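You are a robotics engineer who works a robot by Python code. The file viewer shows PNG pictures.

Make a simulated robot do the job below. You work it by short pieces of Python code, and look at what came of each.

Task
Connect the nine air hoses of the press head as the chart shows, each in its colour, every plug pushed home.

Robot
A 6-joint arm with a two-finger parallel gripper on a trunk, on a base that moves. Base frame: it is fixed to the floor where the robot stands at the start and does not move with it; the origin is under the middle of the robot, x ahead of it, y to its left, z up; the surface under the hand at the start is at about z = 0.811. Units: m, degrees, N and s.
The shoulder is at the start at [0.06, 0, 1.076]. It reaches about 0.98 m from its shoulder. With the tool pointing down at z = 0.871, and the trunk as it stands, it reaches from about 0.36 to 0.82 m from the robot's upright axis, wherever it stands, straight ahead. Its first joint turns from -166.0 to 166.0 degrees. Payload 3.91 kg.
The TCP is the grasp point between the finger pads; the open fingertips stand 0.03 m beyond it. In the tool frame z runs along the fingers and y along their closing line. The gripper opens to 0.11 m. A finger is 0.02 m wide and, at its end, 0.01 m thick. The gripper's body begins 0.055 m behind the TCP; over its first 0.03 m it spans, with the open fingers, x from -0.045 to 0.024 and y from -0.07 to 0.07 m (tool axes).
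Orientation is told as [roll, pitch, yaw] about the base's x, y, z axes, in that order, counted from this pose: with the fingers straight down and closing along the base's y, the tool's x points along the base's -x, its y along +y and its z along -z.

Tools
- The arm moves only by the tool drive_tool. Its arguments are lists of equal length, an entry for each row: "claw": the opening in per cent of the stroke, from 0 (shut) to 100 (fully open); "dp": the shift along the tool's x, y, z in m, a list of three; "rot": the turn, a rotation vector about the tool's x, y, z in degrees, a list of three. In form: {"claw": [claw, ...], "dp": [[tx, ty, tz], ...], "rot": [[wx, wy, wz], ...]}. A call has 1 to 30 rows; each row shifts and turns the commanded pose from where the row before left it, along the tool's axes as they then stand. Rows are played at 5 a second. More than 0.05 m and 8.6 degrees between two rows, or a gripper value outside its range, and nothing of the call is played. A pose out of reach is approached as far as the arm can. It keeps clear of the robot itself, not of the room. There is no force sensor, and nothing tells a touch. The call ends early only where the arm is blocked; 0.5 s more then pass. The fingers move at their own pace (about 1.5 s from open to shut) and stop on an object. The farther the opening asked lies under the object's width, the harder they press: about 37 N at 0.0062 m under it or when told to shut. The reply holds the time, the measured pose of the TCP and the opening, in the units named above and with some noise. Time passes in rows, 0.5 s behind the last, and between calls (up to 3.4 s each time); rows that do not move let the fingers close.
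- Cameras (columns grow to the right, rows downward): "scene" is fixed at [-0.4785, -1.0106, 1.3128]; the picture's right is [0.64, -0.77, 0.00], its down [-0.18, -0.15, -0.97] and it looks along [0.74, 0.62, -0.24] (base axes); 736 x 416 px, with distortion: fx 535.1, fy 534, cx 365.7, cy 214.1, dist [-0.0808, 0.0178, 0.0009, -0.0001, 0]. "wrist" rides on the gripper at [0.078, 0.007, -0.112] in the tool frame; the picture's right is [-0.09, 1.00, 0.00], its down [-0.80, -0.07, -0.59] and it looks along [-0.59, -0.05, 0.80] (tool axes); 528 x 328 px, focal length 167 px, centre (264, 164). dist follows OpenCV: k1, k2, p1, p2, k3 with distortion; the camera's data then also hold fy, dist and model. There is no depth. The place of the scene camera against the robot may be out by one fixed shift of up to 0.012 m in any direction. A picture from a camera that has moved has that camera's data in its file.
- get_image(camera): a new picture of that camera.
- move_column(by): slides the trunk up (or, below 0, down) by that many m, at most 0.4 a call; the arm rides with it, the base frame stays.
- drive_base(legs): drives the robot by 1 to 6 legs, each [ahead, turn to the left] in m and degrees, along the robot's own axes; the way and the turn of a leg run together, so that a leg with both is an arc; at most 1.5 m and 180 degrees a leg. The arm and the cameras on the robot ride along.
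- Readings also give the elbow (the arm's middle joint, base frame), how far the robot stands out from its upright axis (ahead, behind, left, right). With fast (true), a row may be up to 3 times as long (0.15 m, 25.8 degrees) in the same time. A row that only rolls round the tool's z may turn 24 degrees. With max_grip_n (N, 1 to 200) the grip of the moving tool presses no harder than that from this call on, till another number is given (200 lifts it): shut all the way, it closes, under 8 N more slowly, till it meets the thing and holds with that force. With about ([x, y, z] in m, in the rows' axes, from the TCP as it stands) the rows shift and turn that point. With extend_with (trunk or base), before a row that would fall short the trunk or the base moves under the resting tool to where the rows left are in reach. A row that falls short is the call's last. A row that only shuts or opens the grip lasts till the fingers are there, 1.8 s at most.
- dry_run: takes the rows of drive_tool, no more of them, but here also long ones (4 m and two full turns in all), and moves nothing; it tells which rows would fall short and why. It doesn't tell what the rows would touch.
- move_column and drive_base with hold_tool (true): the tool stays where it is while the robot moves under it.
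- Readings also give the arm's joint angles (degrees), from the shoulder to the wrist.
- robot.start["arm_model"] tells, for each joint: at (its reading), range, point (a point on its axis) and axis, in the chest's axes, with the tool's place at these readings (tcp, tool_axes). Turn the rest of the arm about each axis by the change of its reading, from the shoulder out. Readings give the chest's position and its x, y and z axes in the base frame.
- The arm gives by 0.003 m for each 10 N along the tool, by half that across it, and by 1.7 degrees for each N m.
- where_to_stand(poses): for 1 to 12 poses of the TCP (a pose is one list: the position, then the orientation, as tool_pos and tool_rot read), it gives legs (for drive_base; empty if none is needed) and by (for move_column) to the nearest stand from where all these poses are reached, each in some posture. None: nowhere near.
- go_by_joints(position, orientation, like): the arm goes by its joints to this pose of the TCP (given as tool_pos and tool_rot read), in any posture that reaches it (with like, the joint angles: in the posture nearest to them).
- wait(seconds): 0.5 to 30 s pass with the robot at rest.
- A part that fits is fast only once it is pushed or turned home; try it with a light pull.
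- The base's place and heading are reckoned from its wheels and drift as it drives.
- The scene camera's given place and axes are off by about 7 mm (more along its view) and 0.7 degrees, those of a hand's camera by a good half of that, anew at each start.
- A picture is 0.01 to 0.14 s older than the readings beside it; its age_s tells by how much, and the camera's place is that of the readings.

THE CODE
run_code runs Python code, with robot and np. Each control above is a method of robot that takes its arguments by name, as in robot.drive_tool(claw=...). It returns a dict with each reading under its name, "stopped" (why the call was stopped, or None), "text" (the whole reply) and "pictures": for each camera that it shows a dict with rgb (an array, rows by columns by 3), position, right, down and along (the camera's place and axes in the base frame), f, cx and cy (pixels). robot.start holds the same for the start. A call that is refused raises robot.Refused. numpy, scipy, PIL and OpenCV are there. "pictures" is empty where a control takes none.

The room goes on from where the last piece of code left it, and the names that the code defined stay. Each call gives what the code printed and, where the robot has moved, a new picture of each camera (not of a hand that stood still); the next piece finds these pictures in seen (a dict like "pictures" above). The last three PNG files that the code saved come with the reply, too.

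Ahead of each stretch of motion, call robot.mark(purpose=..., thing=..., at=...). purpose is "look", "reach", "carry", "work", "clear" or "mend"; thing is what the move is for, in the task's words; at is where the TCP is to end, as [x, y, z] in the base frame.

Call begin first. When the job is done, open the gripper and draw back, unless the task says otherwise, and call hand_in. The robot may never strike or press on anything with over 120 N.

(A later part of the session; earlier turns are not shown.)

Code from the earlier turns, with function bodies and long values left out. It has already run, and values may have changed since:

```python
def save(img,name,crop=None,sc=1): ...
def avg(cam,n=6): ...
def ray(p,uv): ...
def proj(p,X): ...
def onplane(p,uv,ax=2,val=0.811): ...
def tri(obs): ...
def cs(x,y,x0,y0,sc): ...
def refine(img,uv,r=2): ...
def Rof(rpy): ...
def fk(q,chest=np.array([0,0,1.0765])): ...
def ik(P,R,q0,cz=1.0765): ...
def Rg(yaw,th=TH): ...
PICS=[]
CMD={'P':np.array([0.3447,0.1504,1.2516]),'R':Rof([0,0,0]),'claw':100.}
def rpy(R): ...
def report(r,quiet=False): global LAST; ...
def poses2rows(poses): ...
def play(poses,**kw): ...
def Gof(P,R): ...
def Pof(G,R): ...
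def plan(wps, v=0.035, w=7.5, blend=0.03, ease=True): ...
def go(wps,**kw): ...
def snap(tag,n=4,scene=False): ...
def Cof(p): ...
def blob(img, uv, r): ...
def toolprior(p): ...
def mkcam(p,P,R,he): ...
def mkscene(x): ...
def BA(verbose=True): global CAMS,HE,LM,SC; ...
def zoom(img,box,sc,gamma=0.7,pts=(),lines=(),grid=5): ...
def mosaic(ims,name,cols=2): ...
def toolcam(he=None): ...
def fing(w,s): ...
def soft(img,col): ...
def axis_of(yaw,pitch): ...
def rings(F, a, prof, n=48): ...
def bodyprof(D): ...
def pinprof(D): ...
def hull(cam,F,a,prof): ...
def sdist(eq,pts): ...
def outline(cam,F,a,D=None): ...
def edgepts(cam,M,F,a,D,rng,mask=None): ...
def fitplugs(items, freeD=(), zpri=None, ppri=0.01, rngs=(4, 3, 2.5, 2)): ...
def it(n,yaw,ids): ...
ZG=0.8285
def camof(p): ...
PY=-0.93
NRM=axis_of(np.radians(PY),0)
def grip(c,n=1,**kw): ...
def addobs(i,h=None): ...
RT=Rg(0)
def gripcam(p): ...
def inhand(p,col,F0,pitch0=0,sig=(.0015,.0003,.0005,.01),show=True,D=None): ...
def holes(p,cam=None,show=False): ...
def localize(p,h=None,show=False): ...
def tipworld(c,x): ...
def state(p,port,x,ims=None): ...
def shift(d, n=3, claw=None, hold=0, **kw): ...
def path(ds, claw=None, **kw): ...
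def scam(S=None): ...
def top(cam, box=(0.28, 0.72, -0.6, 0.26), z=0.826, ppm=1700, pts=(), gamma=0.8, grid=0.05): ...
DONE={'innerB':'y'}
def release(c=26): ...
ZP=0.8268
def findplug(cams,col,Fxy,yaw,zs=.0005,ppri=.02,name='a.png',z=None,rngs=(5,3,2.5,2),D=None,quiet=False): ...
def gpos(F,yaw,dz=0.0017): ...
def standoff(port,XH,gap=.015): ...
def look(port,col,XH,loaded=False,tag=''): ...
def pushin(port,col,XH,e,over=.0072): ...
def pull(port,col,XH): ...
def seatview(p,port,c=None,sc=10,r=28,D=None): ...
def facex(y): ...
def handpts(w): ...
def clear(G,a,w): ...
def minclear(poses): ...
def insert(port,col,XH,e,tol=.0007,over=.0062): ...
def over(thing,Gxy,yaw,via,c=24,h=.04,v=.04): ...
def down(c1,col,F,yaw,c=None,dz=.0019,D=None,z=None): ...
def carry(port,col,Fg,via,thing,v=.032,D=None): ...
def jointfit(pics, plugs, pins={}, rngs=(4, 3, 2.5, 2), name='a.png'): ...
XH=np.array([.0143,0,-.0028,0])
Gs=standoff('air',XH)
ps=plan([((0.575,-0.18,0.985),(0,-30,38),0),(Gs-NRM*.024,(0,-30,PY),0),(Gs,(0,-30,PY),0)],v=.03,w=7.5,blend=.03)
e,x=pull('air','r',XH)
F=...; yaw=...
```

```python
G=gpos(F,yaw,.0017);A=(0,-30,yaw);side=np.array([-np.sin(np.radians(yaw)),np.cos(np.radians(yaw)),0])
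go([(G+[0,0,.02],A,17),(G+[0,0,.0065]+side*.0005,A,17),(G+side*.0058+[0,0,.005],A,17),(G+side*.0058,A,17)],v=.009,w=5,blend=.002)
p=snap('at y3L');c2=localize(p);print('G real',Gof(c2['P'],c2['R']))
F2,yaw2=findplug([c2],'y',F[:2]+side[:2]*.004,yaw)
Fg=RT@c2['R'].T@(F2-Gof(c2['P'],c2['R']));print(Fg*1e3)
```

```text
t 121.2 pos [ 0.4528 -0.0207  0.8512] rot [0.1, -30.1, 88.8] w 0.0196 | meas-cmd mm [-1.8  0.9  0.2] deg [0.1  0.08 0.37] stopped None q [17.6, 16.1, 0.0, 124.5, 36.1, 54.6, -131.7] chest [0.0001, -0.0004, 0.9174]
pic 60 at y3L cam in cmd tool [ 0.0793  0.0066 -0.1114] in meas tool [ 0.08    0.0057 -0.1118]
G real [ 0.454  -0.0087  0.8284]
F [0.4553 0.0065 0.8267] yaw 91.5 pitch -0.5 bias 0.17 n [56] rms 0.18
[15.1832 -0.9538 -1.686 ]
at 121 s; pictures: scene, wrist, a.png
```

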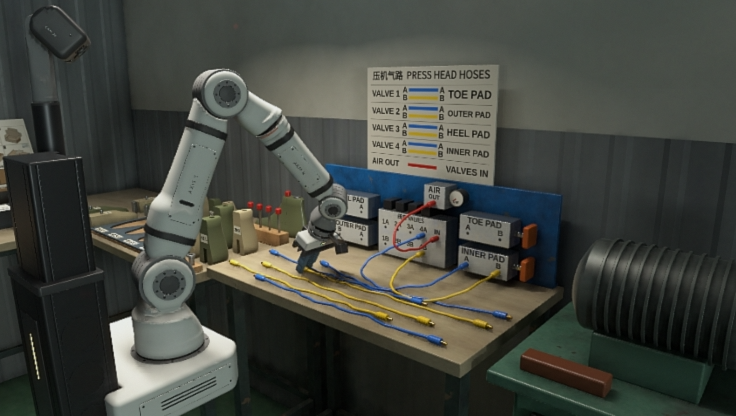

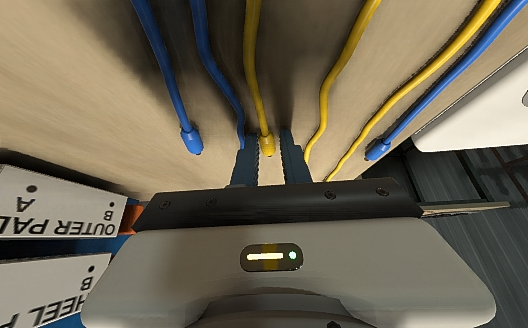

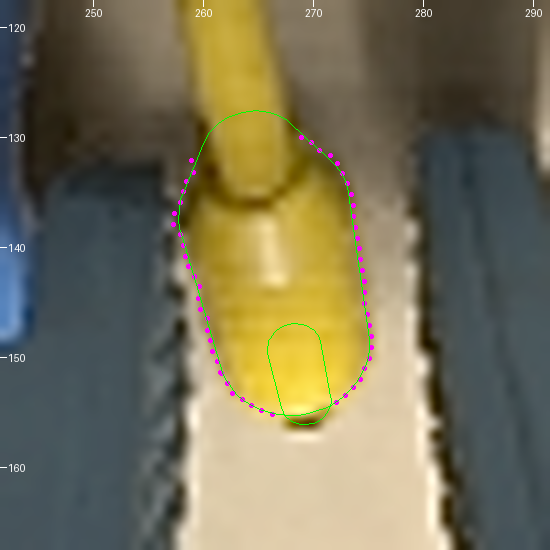

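```python
XH,e=carry('1B','y',Fg,[((0.52,-0.025,.89),58),((0.595,-0.08,.875),15)],'yellow hose, left plug, to valve 1B')
```

```text
t 121.7 pos [ 0.453  -0.0207  0.8512] rot [0.0, -30.2, 88.5] w 0.0132 | meas-cmd mm [-1.6  0.9  0.2] deg [ 0.2  -0.01  0.02] stopped None q [17.6, 16.1, 0.0, 124.6, 36.3, 54.5, -131.6] chest [0.0002, -0.0004, 0.9174]
pic 61 gripped cam in cmd tool [ 0.0793  0.0062 -0.1116] in meas tool [ 0.0798  0.0046 -0.1122]
in hand F mm [15.4945 -0.0003 -1.6982] pitch -0.03261270228638206 n 14
{'tip': 33, 'finger': 46, 'root': 73, 'rail': 66, 'lump': 45, 'cam': 169, 'wrist': 82}
t 125.4 pos [ 0.644  -0.0919  0.8804] rot [0.0, -30.2, -0.7] w 0.0132 | meas-cmd mm [ 0.9  0.9 -0.8] deg [-0.   -0.2   0.23] stopped None q [10.7, 22.1, 0.0, 109.0, 14.9, 19.8, -22.7] chest [0.0001, -0.0004, 0.9174]
pic 62 1B  cam in cmd tool [ 0.0789  0.006  -0.1106] in meas tool [ 0.0788  0.0056 -0.1121]
in hand F mm [15.6642  0.1229 -1.6855] pitch -0.0657146910308701 n 13
holes ['outerB', 'outerA', '1B', '2B', '3B'] tip-port mm (in,left,up) [-15.04   0.45  -0.74] axis deg [0.21 0.11] pose-cmd [-0.04  0.35 -0.79]
at 125 s; pictures: scene, wrist, b.png, a.png
```

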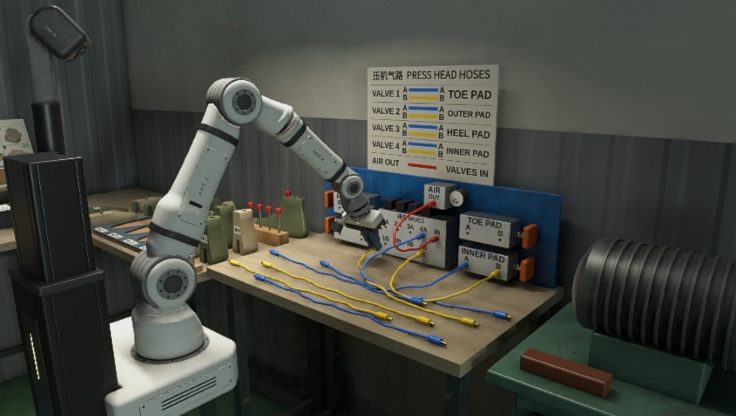

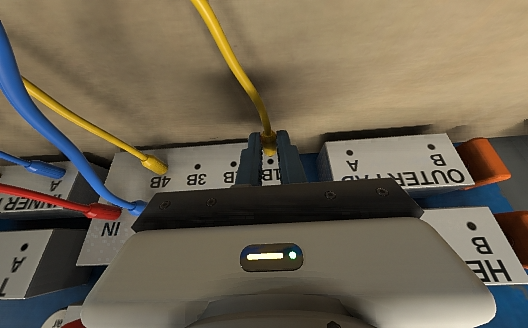

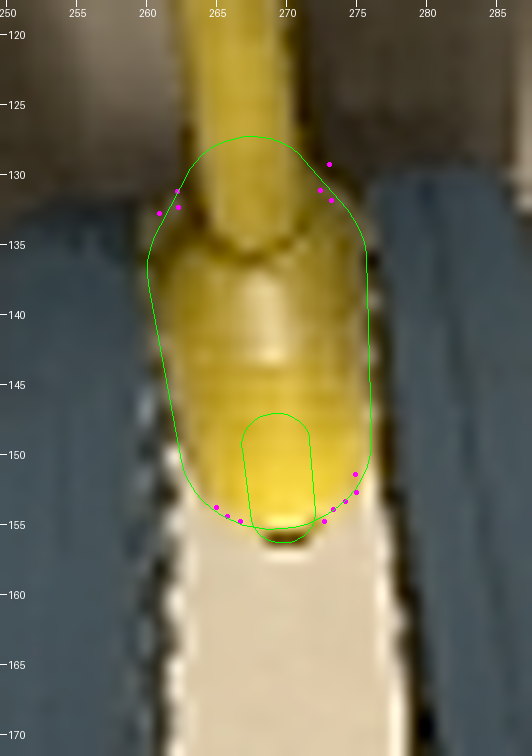

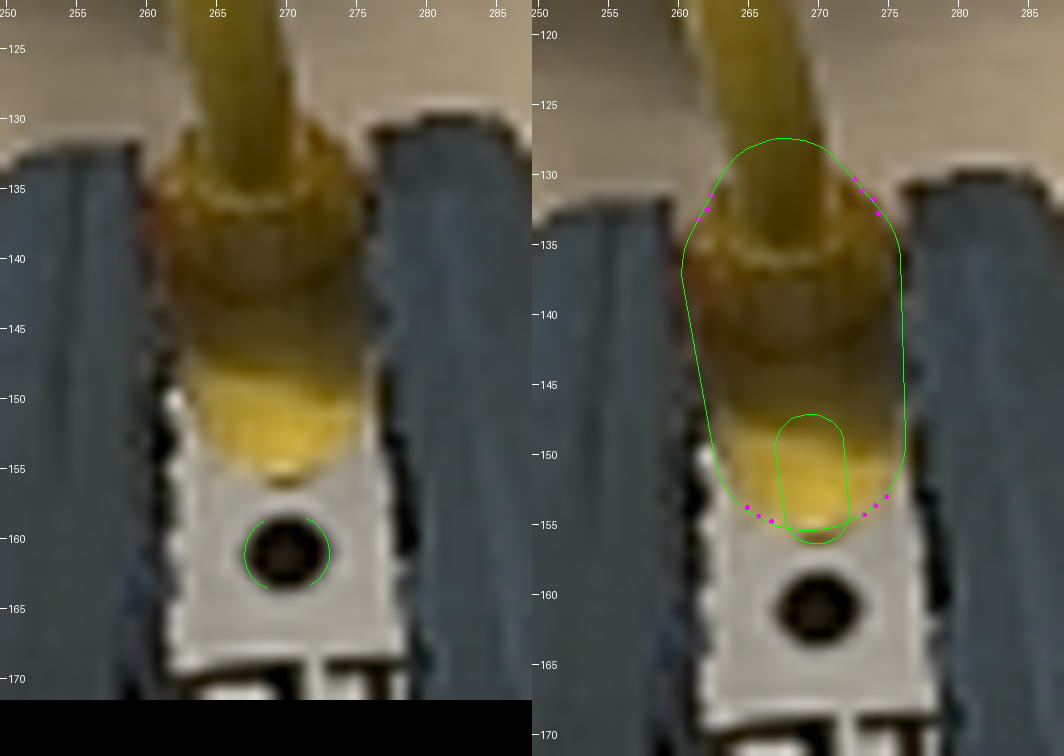

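```python
e=insert('1B','y',XH,e)
```

```text
t 126.4 pos [ 0.6563 -0.0932  0.8796] rot [0.0, -30.2, -0.7] w 0.0132 | meas-cmd mm [ 0.4  0.2 -1.9] deg [-0.   -0.2   0.23] stopped None q [10.6, 23.6, 0.0, 106.7, 14.1, 20.6, -21.9] chest [0.0002, -0.0004, 0.9174]
pic 63 1B mouth cam in cmd tool [ 0.0781  0.0048 -0.1109] in meas tool [ 0.077   0.0051 -0.113 ]
in hand F mm [15.7069  0.0487 -1.5919] pitch -0.013589201046103047 n 14
holes ['outerB', 'outerA', '1B', '2B', '3B'] tip-port mm (in,left,up) [-2.48 -0.43 -0.97] axis deg [0.27 0.13] pose-cmd [-0.32 -0.2  -1.33]
t 127.6 pos [ 0.6635 -0.0923  0.8817] rot [0.0, -29.9, -0.7] w 0.0131 | meas-cmd mm [-2.4  0.9 -0.5] deg [0.   0.1  0.23] stopped None q [10.4, 24.6, 0.0, 104.7, 12.8, 21.6, -20.4] chest [-0.0005, 0.0002, 0.9172]
pic 64 1B half cam in cmd tool [ 0.0773  0.0058 -0.111 ] in meas tool [ 0.0751  0.0053 -0.1101]
in hand F mm [15.6578  0.0566 -1.6259] pitch -0.03951377114415138 n 13
holes ['outerB', 'outerA', '2B', '3B'] tip-port mm (in,left,up) [ 6.22 -0.23  0.29] axis deg [ 0.24 -0.11] pose-cmd [-1.59 -0.26 -0.63]
t 129.0 pos [ 0.6723 -0.093   0.8821] rot [-0.1, -29.1, -0.8] w 0.0131 | meas-cmd mm [-5.5  0.4 -0.1] deg [-0.07  0.9   0.08] stopped None q [10.1, 25.8, 0.0, 102.7, 11.4, 23.2, -18.6] chest [-0.0025, 0.0, 0.9168]
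pic 65 1B home cam in cmd tool [ 0.0816  0.0059 -0.1152] in meas tool [ 0.0786  0.0057 -0.1114]
in hand F mm [15.5129  0.067  -1.4966] pitch 0.08928326115052032 n 13
holes ['outerB', 'outerA', '2B', '3B'] tip-port mm (in,left,up) [12.71 -0.16  0.14] axis deg [ 0.07 -0.88] pose-cmd [-6.96 -0.02 -0.4 ]
at 129 s; pictures: scene, wrist, a.png
```

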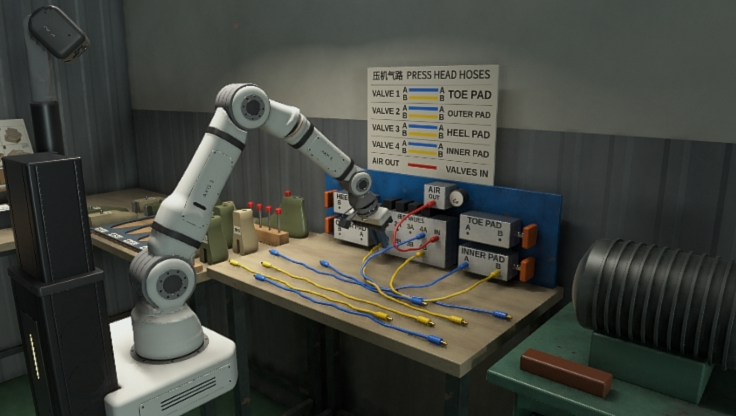

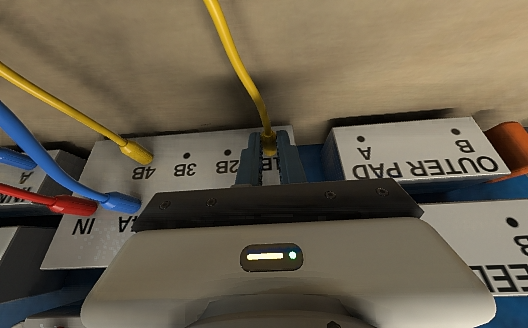

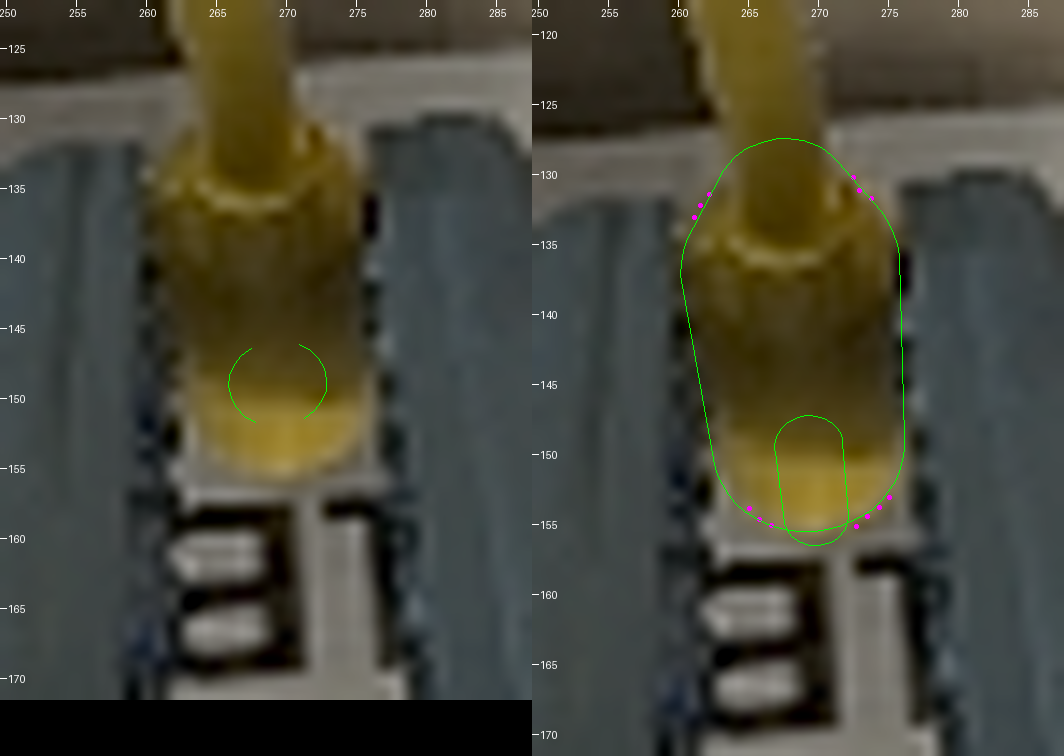

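```python
e,x=pull('1B','y',XH)
mosaic(seatview(PICS[-1],'IN')+seatview(PICS[-1],'4A'),'b.png')
S=scam();top(S).save('c.png')
```

```text
t 129.8 pos [ 0.6717 -0.0926  0.8813] rot [-0.2, -30.2, -0.7] w 0.0131 | meas-cmd mm [ 3.1  0.7 -0.9] deg [-0.18 -0.2   0.13] stopped None q [10.2, 25.1, 0.0, 104.0, 12.6, 21.3, -19.9] chest [0.0013, -0.0004, 0.9161]
pic 66 1B pull cam in cmd tool [ 0.0777  0.0061 -0.1089] in meas tool [ 0.0795  0.0055 -0.1115]
in hand F mm [15.4938  0.0365 -1.512 ] pitch 0.07843046144411676 n 13
holes ['outerB', 'outerA', '2B', '3B'] tip-port mm (in,left,up) [12.71 -0.19  0.22] axis deg [0.11 0.26] pose-cmd [ 2.15 -0.21 -0.88]
at 130 s; pictures: scene, wrist, a.png, b.png, c.png
```

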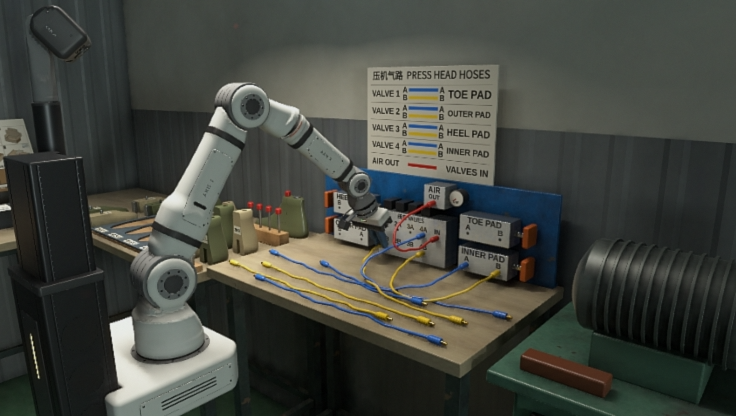

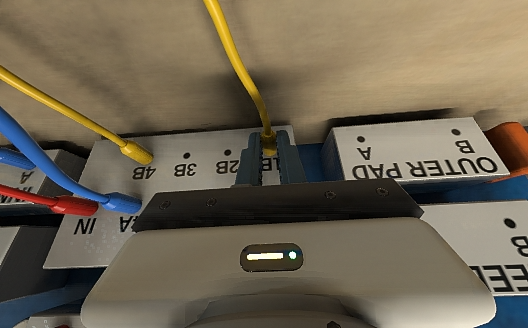

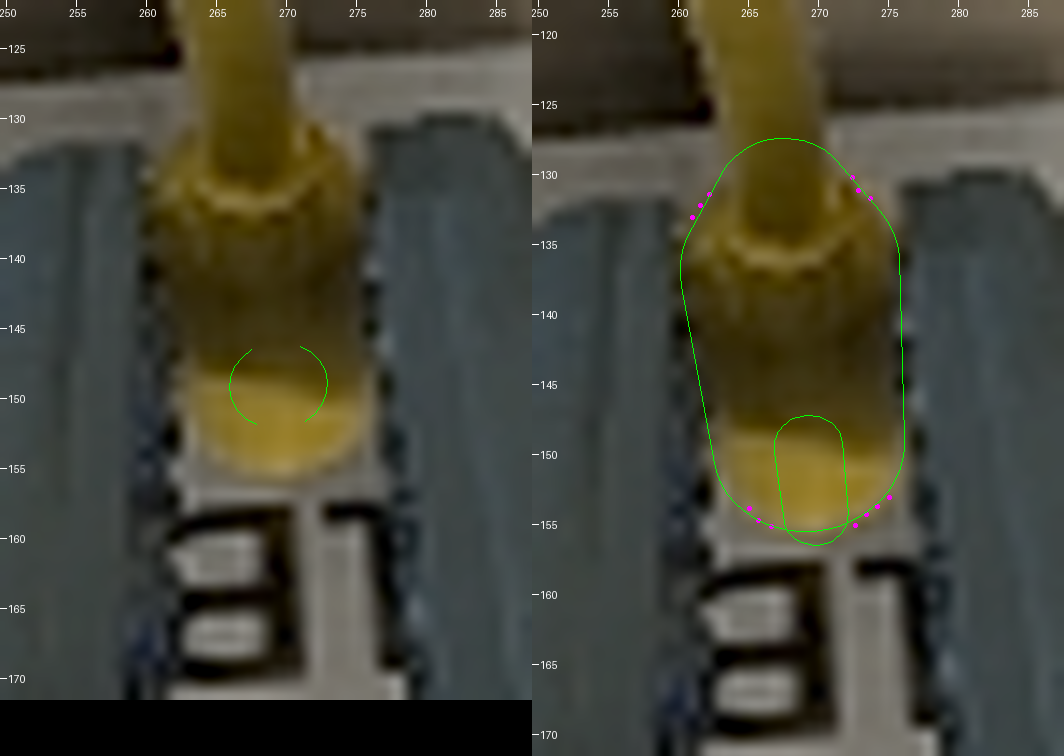

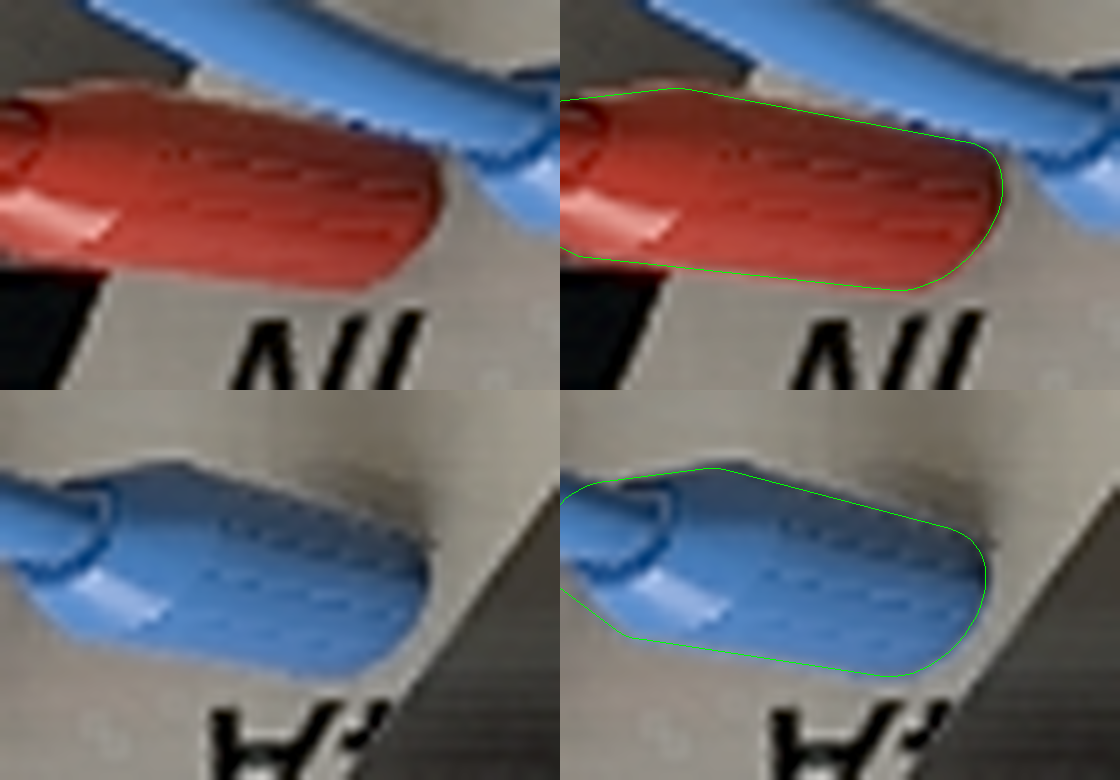

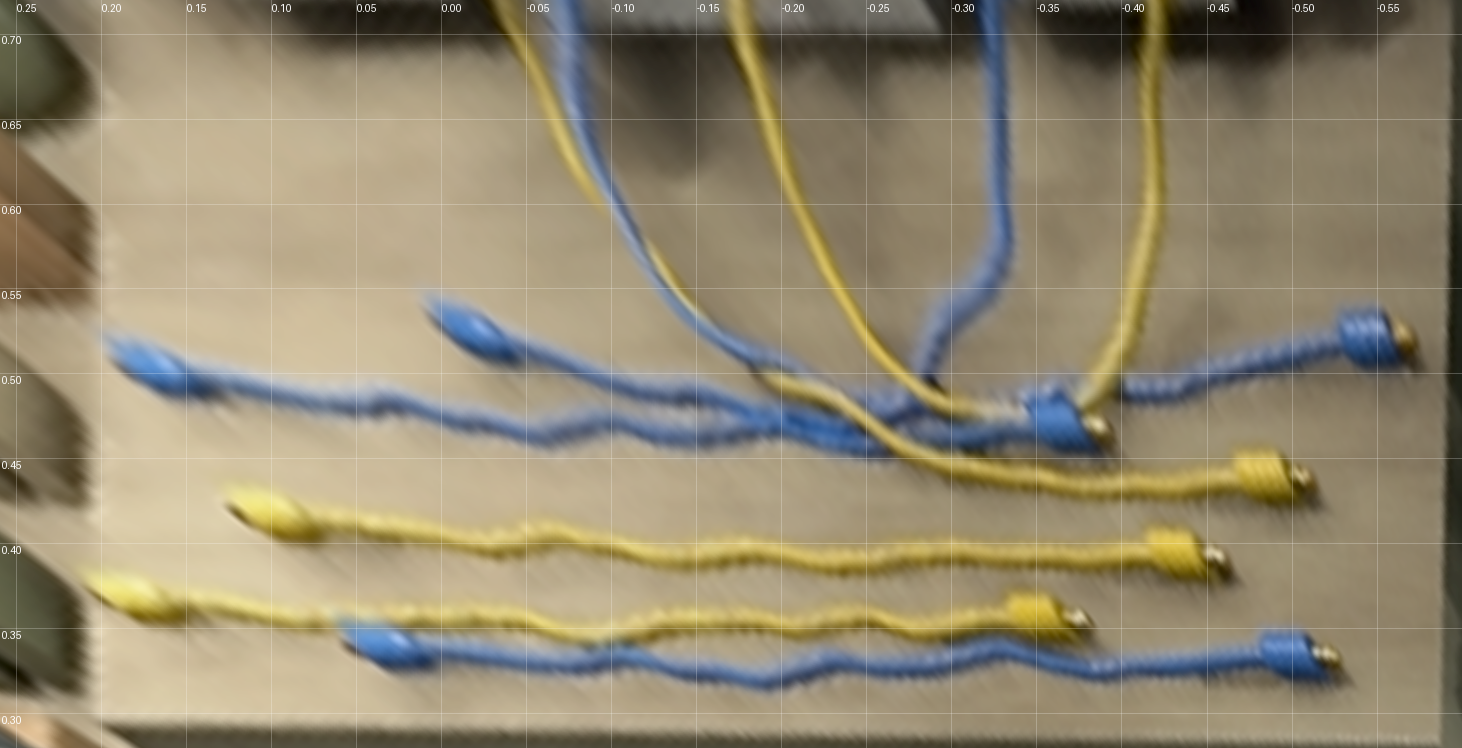

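```python
DONE['1B']='y'
release(20)
G0=Gof(CMD['P'],CMD['R'])
robot.mark(purpose='reach',thing='yellow hose, right plug',at=list(Pof([.44,-.485,ZG],Rg(-90))))
go([(G0+[-.022,0,.036],(0,-30,PY),20),((0.50,-0.12,0.93),(0,-30,-8),22),((0.46,-0.30,0.91),(0,-30,-42),24)],v=.04,blend=.06)
p=snap('bundle');c0=localize(p);top(c0,(0.40,0.62,-0.50,-0.10),ppm=3800,grid=.02,z=.824).save('c.png')
go([((0.441,-0.478,ZG+.04),(0,-30,-89),24)],v=.04)
p=snap('over y3R');c1=localize(p)
top(c1,(0.36,0.54,-0.58,-0.38),ppm=4500,grid=.01,z=ZP).save('b.png')
F,yaw=findplug([c1],'y',(.441,-.496),-89,rngs=(8,5,3,2.5,2))
```

```text
t 130.3 pos [ 0.6687 -0.0925  0.8808] rot [0.2, -30.1, -1.0] w 0.0221 | meas-cmd mm [ 0.1  0.8 -1.4] deg [ 0.17 -0.1   0.03] stopped None q [10.2, 25.1, 0.0, 104.1, 13.2, 21.6, -20.3] chest [0.0008, -0.0002, 0.9161]
t 133.4 pos [ 0.4506 -0.2915  0.9306] rot [0.0, -29.8, -42.1] w 0.0262 | meas-cmd mm [ 0.3 -0.2 -1.9] deg [ 0.13  0.15 -0.1 ] stopped None q [35.5, 5.3, 0.0, 123.6, -8.5, 21.7, 13.5] chest [-0.0004, 0.0007, 0.9168]
pic 67 bundle cam in cmd tool [ 0.0775  0.0063 -0.11  ] in meas tool [ 0.0772  0.0061 -0.1115]
t 135.7 pos [ 0.4407 -0.4642  0.8891] rot [0.2, -29.9, -89.1] w 0.0262 | meas-cmd mm [-0.1  0.8 -1.9] deg [ 0.1  -0.17 -0.  ] stopped None q [43.8, 25.5, 0.0, 101.7, -36.6, 36.2, 72.1] chest [-0.0003, 0.0006, 0.9168]
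pic 68 over y3R cam in cmd tool [ 0.077   0.0071 -0.1092] in meas tool [ 0.0756  0.0074 -0.1103]
F [ 0.4369 -0.5018  0.8268] yaw -90.8 pitch -0.4 bias 0.36 n [57] rms 0.14
at 136 s; pictures: scene, wrist, c.png, b.png, a.png
```

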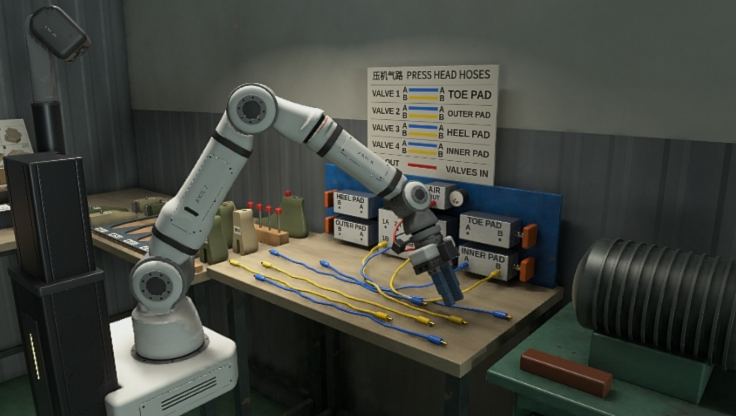

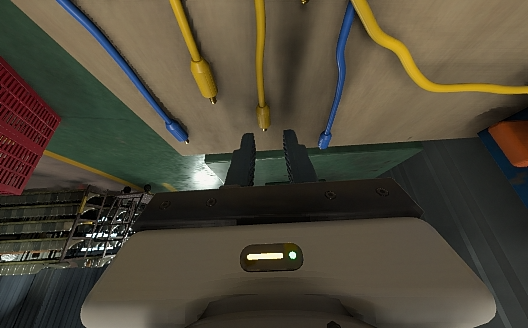

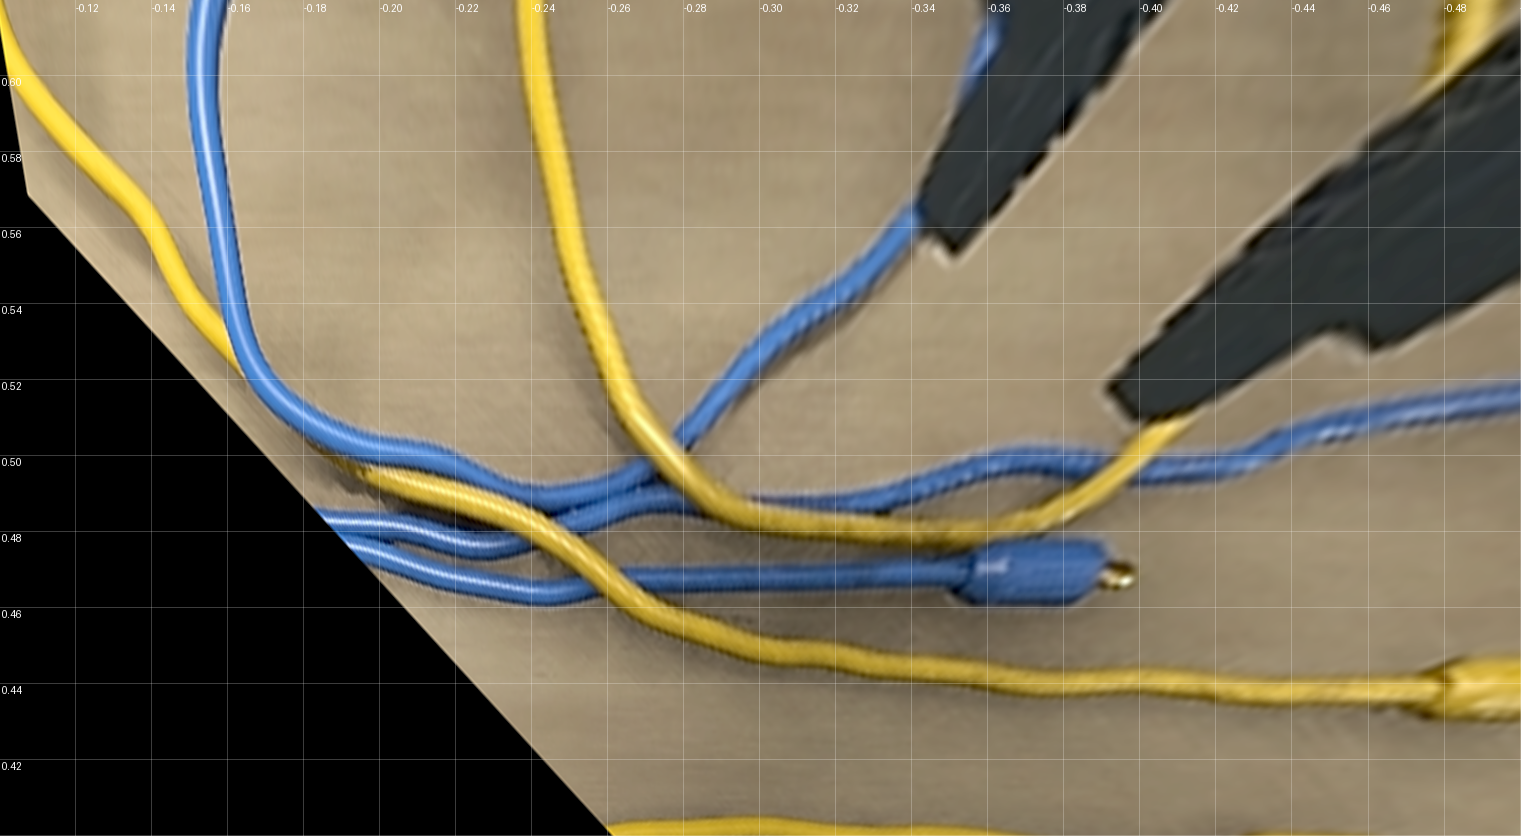

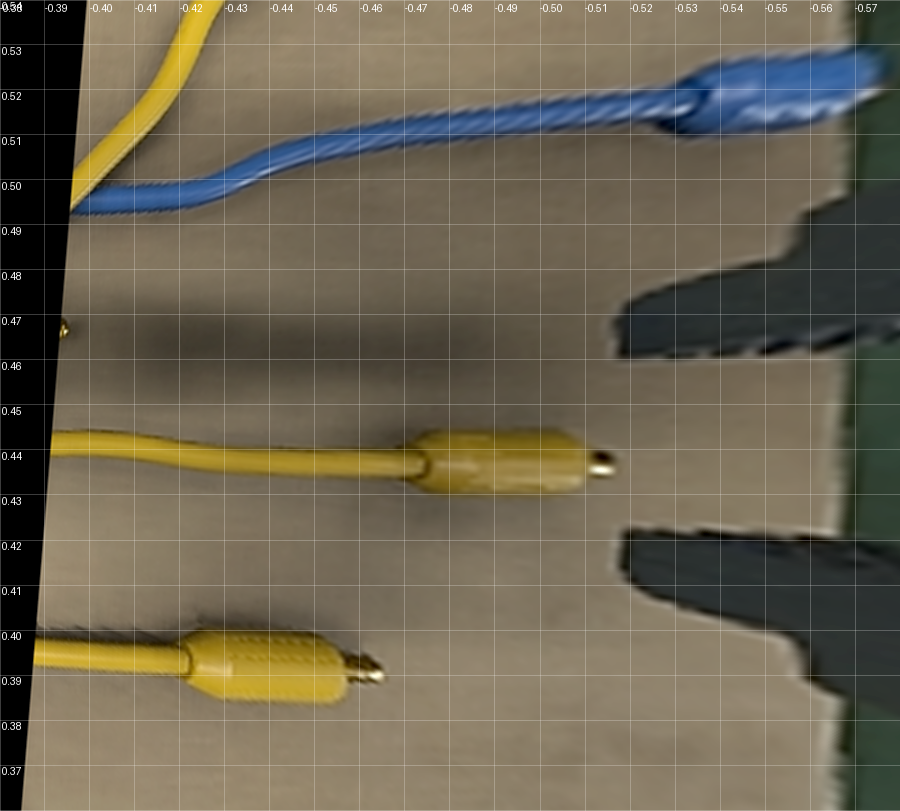

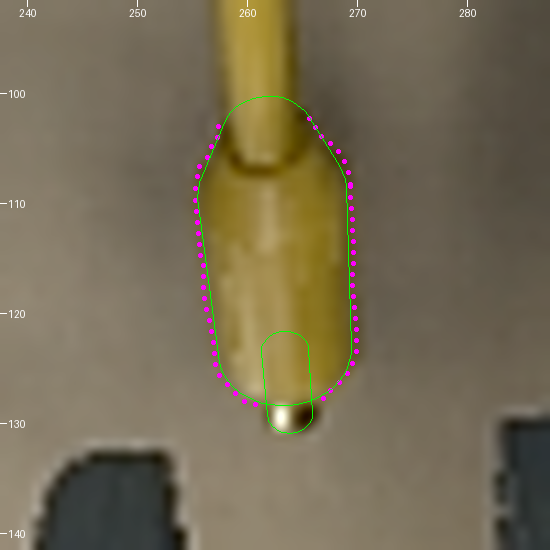

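```python
print(c1['P']-CMD['P'])
CMD['P']=CMD['P']+[0,0,-.001]
Fg=down(c1,'y',F,yaw)
if abs(Fg[0]-.0145)<.0025 and abs(Fg[1])<.004:
    XH,e=carry('toeB','y',Fg,[((0.50,-0.455,.925),-62),((0.585,-0.45,.945),-18)],'yellow hose, right plug, to TOE PAD B')
```

```text
[ 0.0003 -0.0003 -0.0011]
t 137.2 pos [ 0.4368 -0.4744  0.8514] rot [0.0, -29.9, -90.6] w 0.0262 | meas-cmd mm [-0.5 -0.1  0.2] deg [ 0.1  -0.    0.19] stopped None q [44.6, 29.4, 0.0, 102.2, -40.5, 33.4, 77.6] chest [-0.0003, 0.0007, 0.9168]
pic 69 at plug cam in cmd tool [ 0.0779  0.0077 -0.11  ] in meas tool [ 0.0782  0.0086 -0.1097]
F [ 0.4369 -0.503   0.8255] yaw -90.7 pitch -0.2 bias 0.38 n [56, 40] rms 0.21
F in grip frame [15.5433 -0.3268 -2.6856] G real [ 0.4375 -0.4874  0.8282]
t 137.9 pos [ 0.4368 -0.4742  0.8513] rot [0.0, -29.9, -90.6] w 0.0137 | meas-cmd mm [-0.5  0.1  0.1] deg [ 0.1  -0.    0.19] stopped None q [44.5, 29.4, 0.0, 102.3, -40.5, 33.4, 77.6] chest [-0.0003, 0.0007, 0.9168]
pic 70 gripped cam in cmd tool [ 0.0781  0.0077 -0.1101] in meas tool [ 0.0782  0.0086 -0.1098]
in hand F mm [14.8288 -0.0374 -2.6715] pitch 0.04324698769223638 n 11
{'tip': 32, 'finger': 45, 'root': 73, 'rail': 65, 'lump': 44, 'cam': 169, 'wrist': 122}
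t 141.7 pos [ 0.6379 -0.4503  0.9607] rot [-0.1, -30.0, -0.8] w 0.0137 | meas-cmd mm [-0.1  0.8 -1.6] deg [-0.09  0.    0.08] stopped None q [43.4, 40.2, 0.0, 64.6, 24.5, 54.7, -53.2] chest [-0.0003, 0.0007, 0.9168]
pic 71 toeB  cam in cmd tool [ 0.0771  0.0061 -0.1108] in meas tool [ 0.0761  0.0054 -0.1121]
in hand F mm [15.2815  0.0879 -2.5564] pitch -0.03448223341480473 n 12
holes ['3A', '3B', 'toeA', 'toeB'] tip-port mm (in,left,up) [-14.74   0.07   0.14] axis deg [0.11 0.02] pose-cmd [0.26 0.01 0.13]
at 142 s; pictures: scene, wrist, b.png, a.png
```

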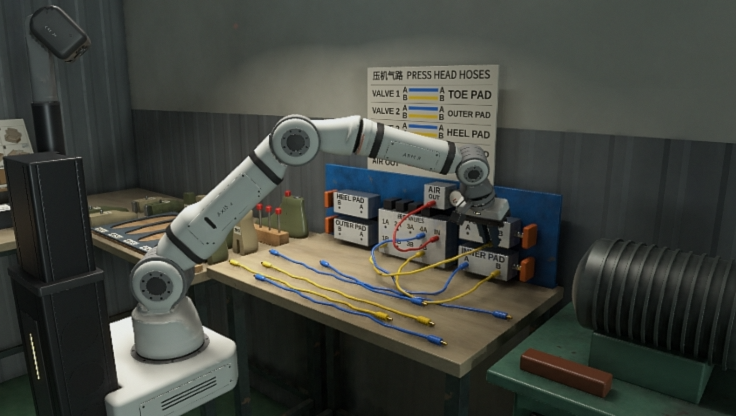

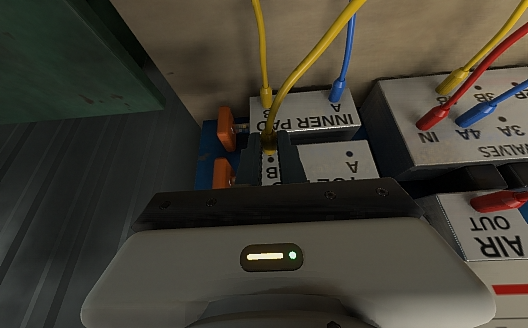

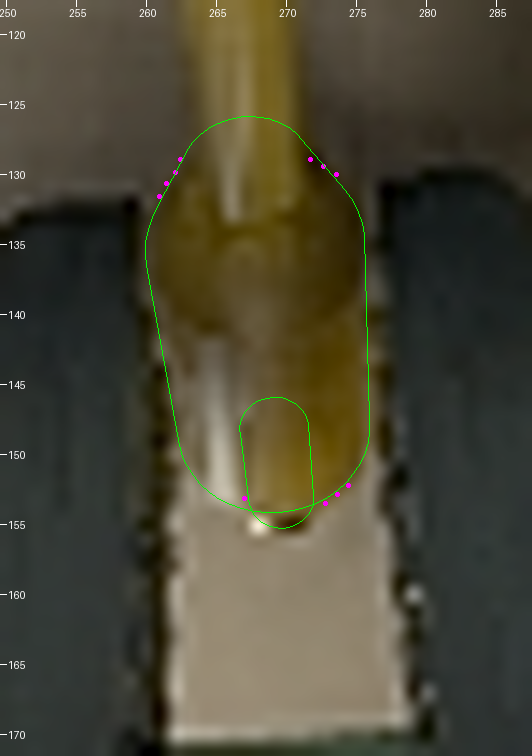

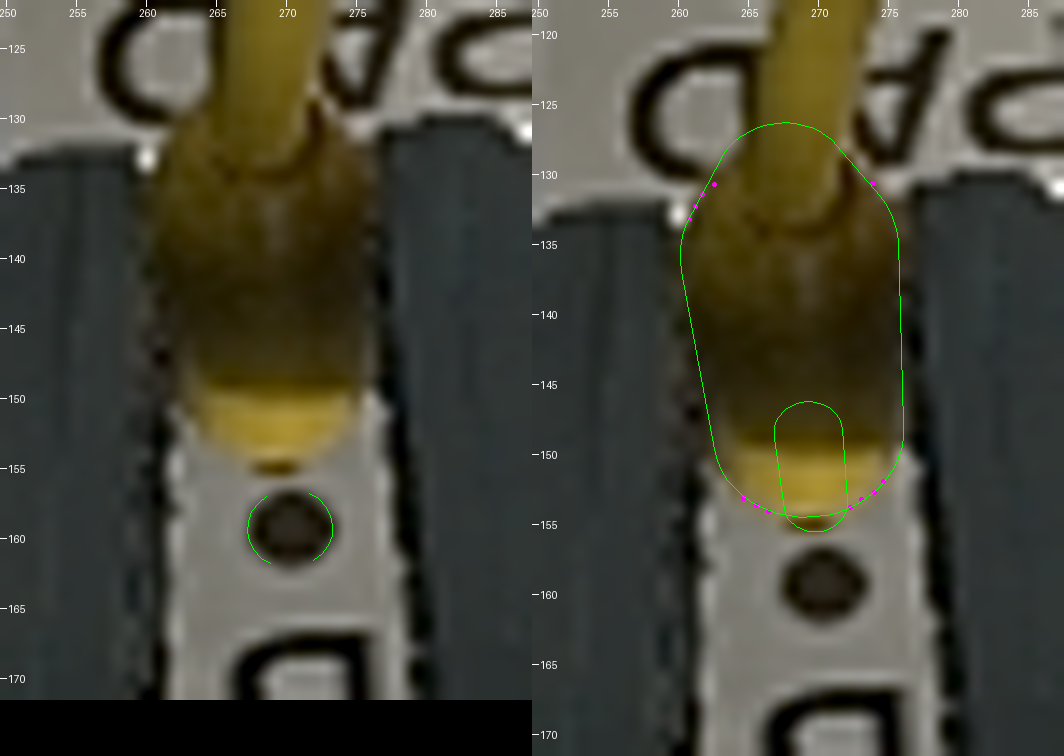

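```python
XH=np.array([.0141,-.0003,-.0022,0]);e=state(PICS[-1],'toeB',XH)
e=insert('toeB','y',XH,e)
```

```text
holes ['3A', '3B', 'toeA', 'toeB'] tip-port mm (in,left,up) [-15.17  -0.23   0.61] axis deg [0.11 0.02] pose-cmd [0.26 0.01 0.13]
t 142.6 pos [ 0.6532 -0.4511  0.9624] rot [-0.1, -30.0, -0.8] w 0.0137 | meas-cmd mm [ 2.2 -0.   0.4] deg [-0.09  0.    0.08] stopped None q [42.5, 42.0, 0.0, 61.4, 23.8, 55.6, -51.6] chest [-0.0002, 0.0006, 0.9168]
pic 72 toeB mouth cam in cmd tool [ 0.076   0.0064 -0.1094] in meas tool [ 0.0781  0.0065 -0.1102]
in hand F mm [14.4026 -0.0896 -1.7128] pitch 0.3046579206351916 n 14
holes ['3A', '3B', 'toeA'] tip-port mm (in,left,up) [-1.26 -0.    0.71] axis deg [0.09 0.01] pose-cmd [1.19 0.06 0.48]
t 143.6 pos [ 0.6581 -0.4512  0.9621] rot [0.1, -29.7, -0.8] w 0.0137 | meas-cmd mm [-1.7  0.   0.6] deg [0.09 0.3  0.18] stopped None q [42.2, 43.1, 0.0, 59.5, 23.2, 56.6, -50.7] chest [-0.0005, 0.0007, 0.9168]
pic 73 toeB half cam in cmd tool [ 0.0795  0.0064 -0.1127] in meas tool [ 0.0789  0.0069 -0.111 ]
in hand F mm [14.73   -0.2299 -1.8702] pitch 0.12333305432173909 n 14
holes ['3B', 'toeA'] tip-port mm (in,left,up) [ 4.49  0.06 -0.2 ] axis deg [ 0.14 -0.27] pose-cmd [-1.81  0.14  0.2 ]
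t 144.8 pos [ 0.668  -0.4512  0.9625] rot [0.1, -29.2, -0.8] w 0.0137 | meas-cmd mm [-5.2  0.3  1. ] deg [0.1  0.8  0.18] stopped None q [41.5, 45.0, 0.0, 55.9, 22.1, 58.3, -49.0] chest [-0.0013, -0.0004, 0.9171]
pic 74 toeB home cam in cmd tool [ 0.0808  0.0054 -0.1142] in meas tool [ 0.0783  0.0057 -0.1096]
in hand F mm [14.3193 -0.6177 -1.839 ] pitch 0.1904150595057309 n 13
holes ['3B', 'toeA'] tip-port mm (in,left,up) [14.24  0.25 -0.44] axis deg [ 0.28 -0.81] pose-cmd [-5.43  0.31  0.22]
at 145 s; pictures: scene, wrist, a.png
```

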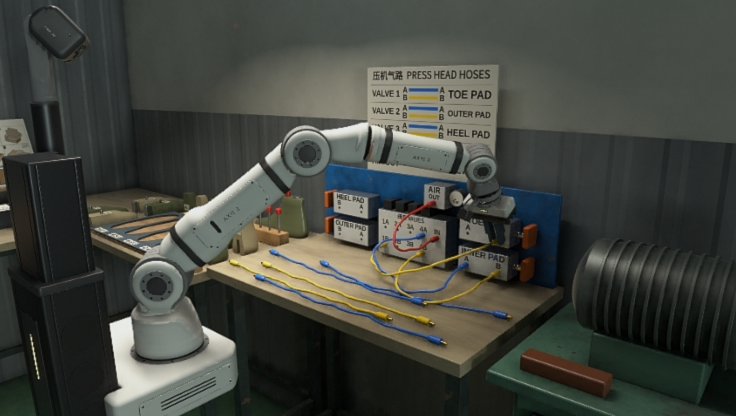

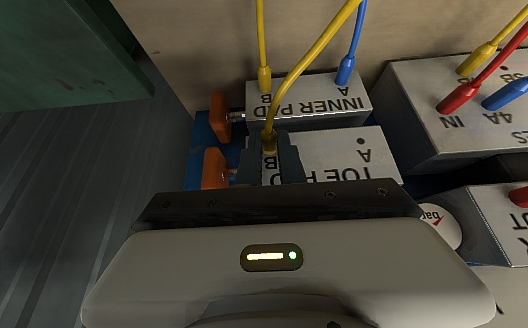

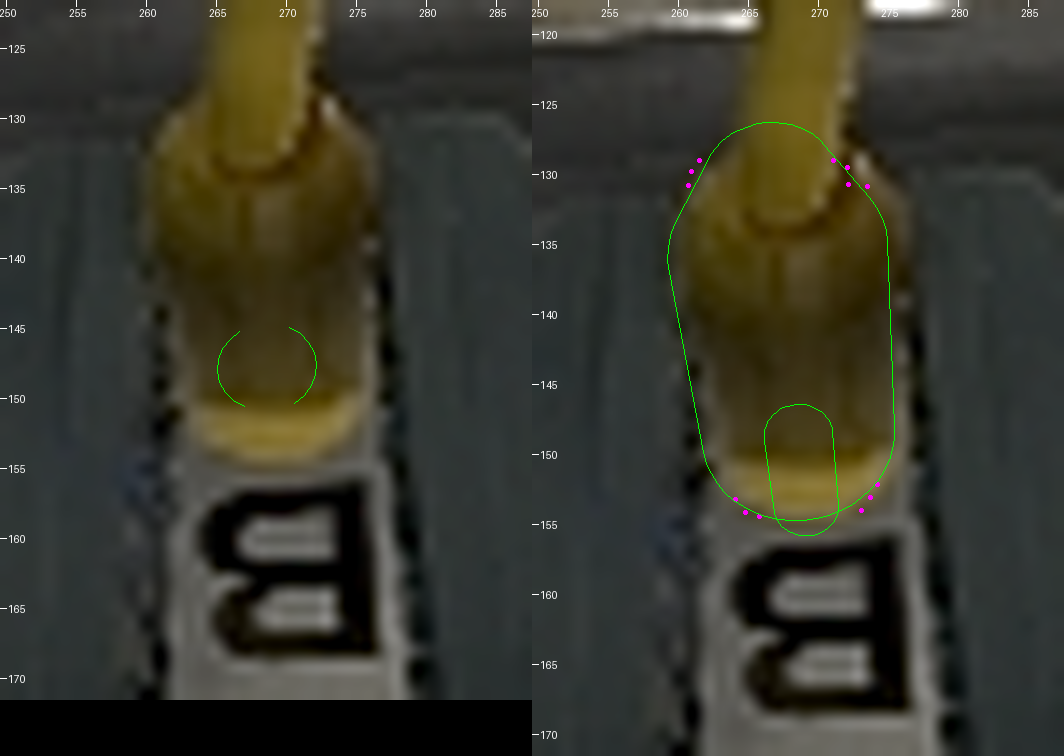

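```python
path([(.0016,0,0)])
e,x=look('toeB','y',XH,True,'home2')
h1,h2=holes(PICS[-2]),holes(PICS[-1]);print({k:np.round(h2[k]-h1[k],2) for k in h1 if k in h2})
e,x=pull('toeB','y',XH)
mosaic(seatview(PICS[71],'air'),'b.png')
S=scam();mosaic([top(S,(0.3,0.62,-0.6,0.05),ppm=1800),zoom(S['rgb'],(330,215,530,335),6,.8,grid=0)],'c.png',1)
```

```text
t 145.3 pos [ 0.6681 -0.4513  0.9626] rot [0.2, -29.0, -0.8] w 0.0137 | meas-cmd mm [-6.7  0.2  1.1] deg [0.19 1.   0.23] stopped None q [41.5, 45.2, 0.0, 55.5, 21.9, 58.6, -48.8] chest [-0.0017, -0.0003, 0.9171]
pic 75 toeB home2 cam in cmd tool [ 0.0821  0.0056 -0.1162] in meas tool [ 0.0788  0.0062 -0.1105]
in hand F mm [13.7635 -0.5261 -1.9646] pitch 0.2899468142606408 n 13
holes ['3B', 'toeA'] tip-port mm (in,left,up) [13.91  0.05 -0.32] axis deg [ 0.25 -1.03] pose-cmd [-7.36  0.15  0.44]
{'3B': array([-0.56,  0.29]), 'toeA': array([ 0.03, -0.04])}
t 146.2 pos [ 0.6676 -0.4511  0.9621] rot [0.1, -30.0, -0.7] w 0.0136 | meas-cmd mm [2.4 0.2 0.6] deg [ 0.09 -0.    0.28] stopped None q [41.7, 44.1, 0.0, 57.7, 23.0, 56.8, -49.9] chest [0.0003, -0.0, 0.9174]
pic 76 toeB pull cam in cmd tool [ 0.0762  0.0054 -0.1102] in meas tool [ 0.0786  0.0058 -0.1108]
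in hand F mm [14.5813 -0.6609 -1.8335] pitch 0.11746585806720099 n 11
holes ['3B', 'toeA'] tip-port mm (in,left,up) [14.02 -0.01 -0.37] axis deg [ 0.14 -0.03] pose-cmd [ 2.28 -0.   -0.08]
at 146 s; pictures: scene, wrist, a.png, b.png, c.png
```

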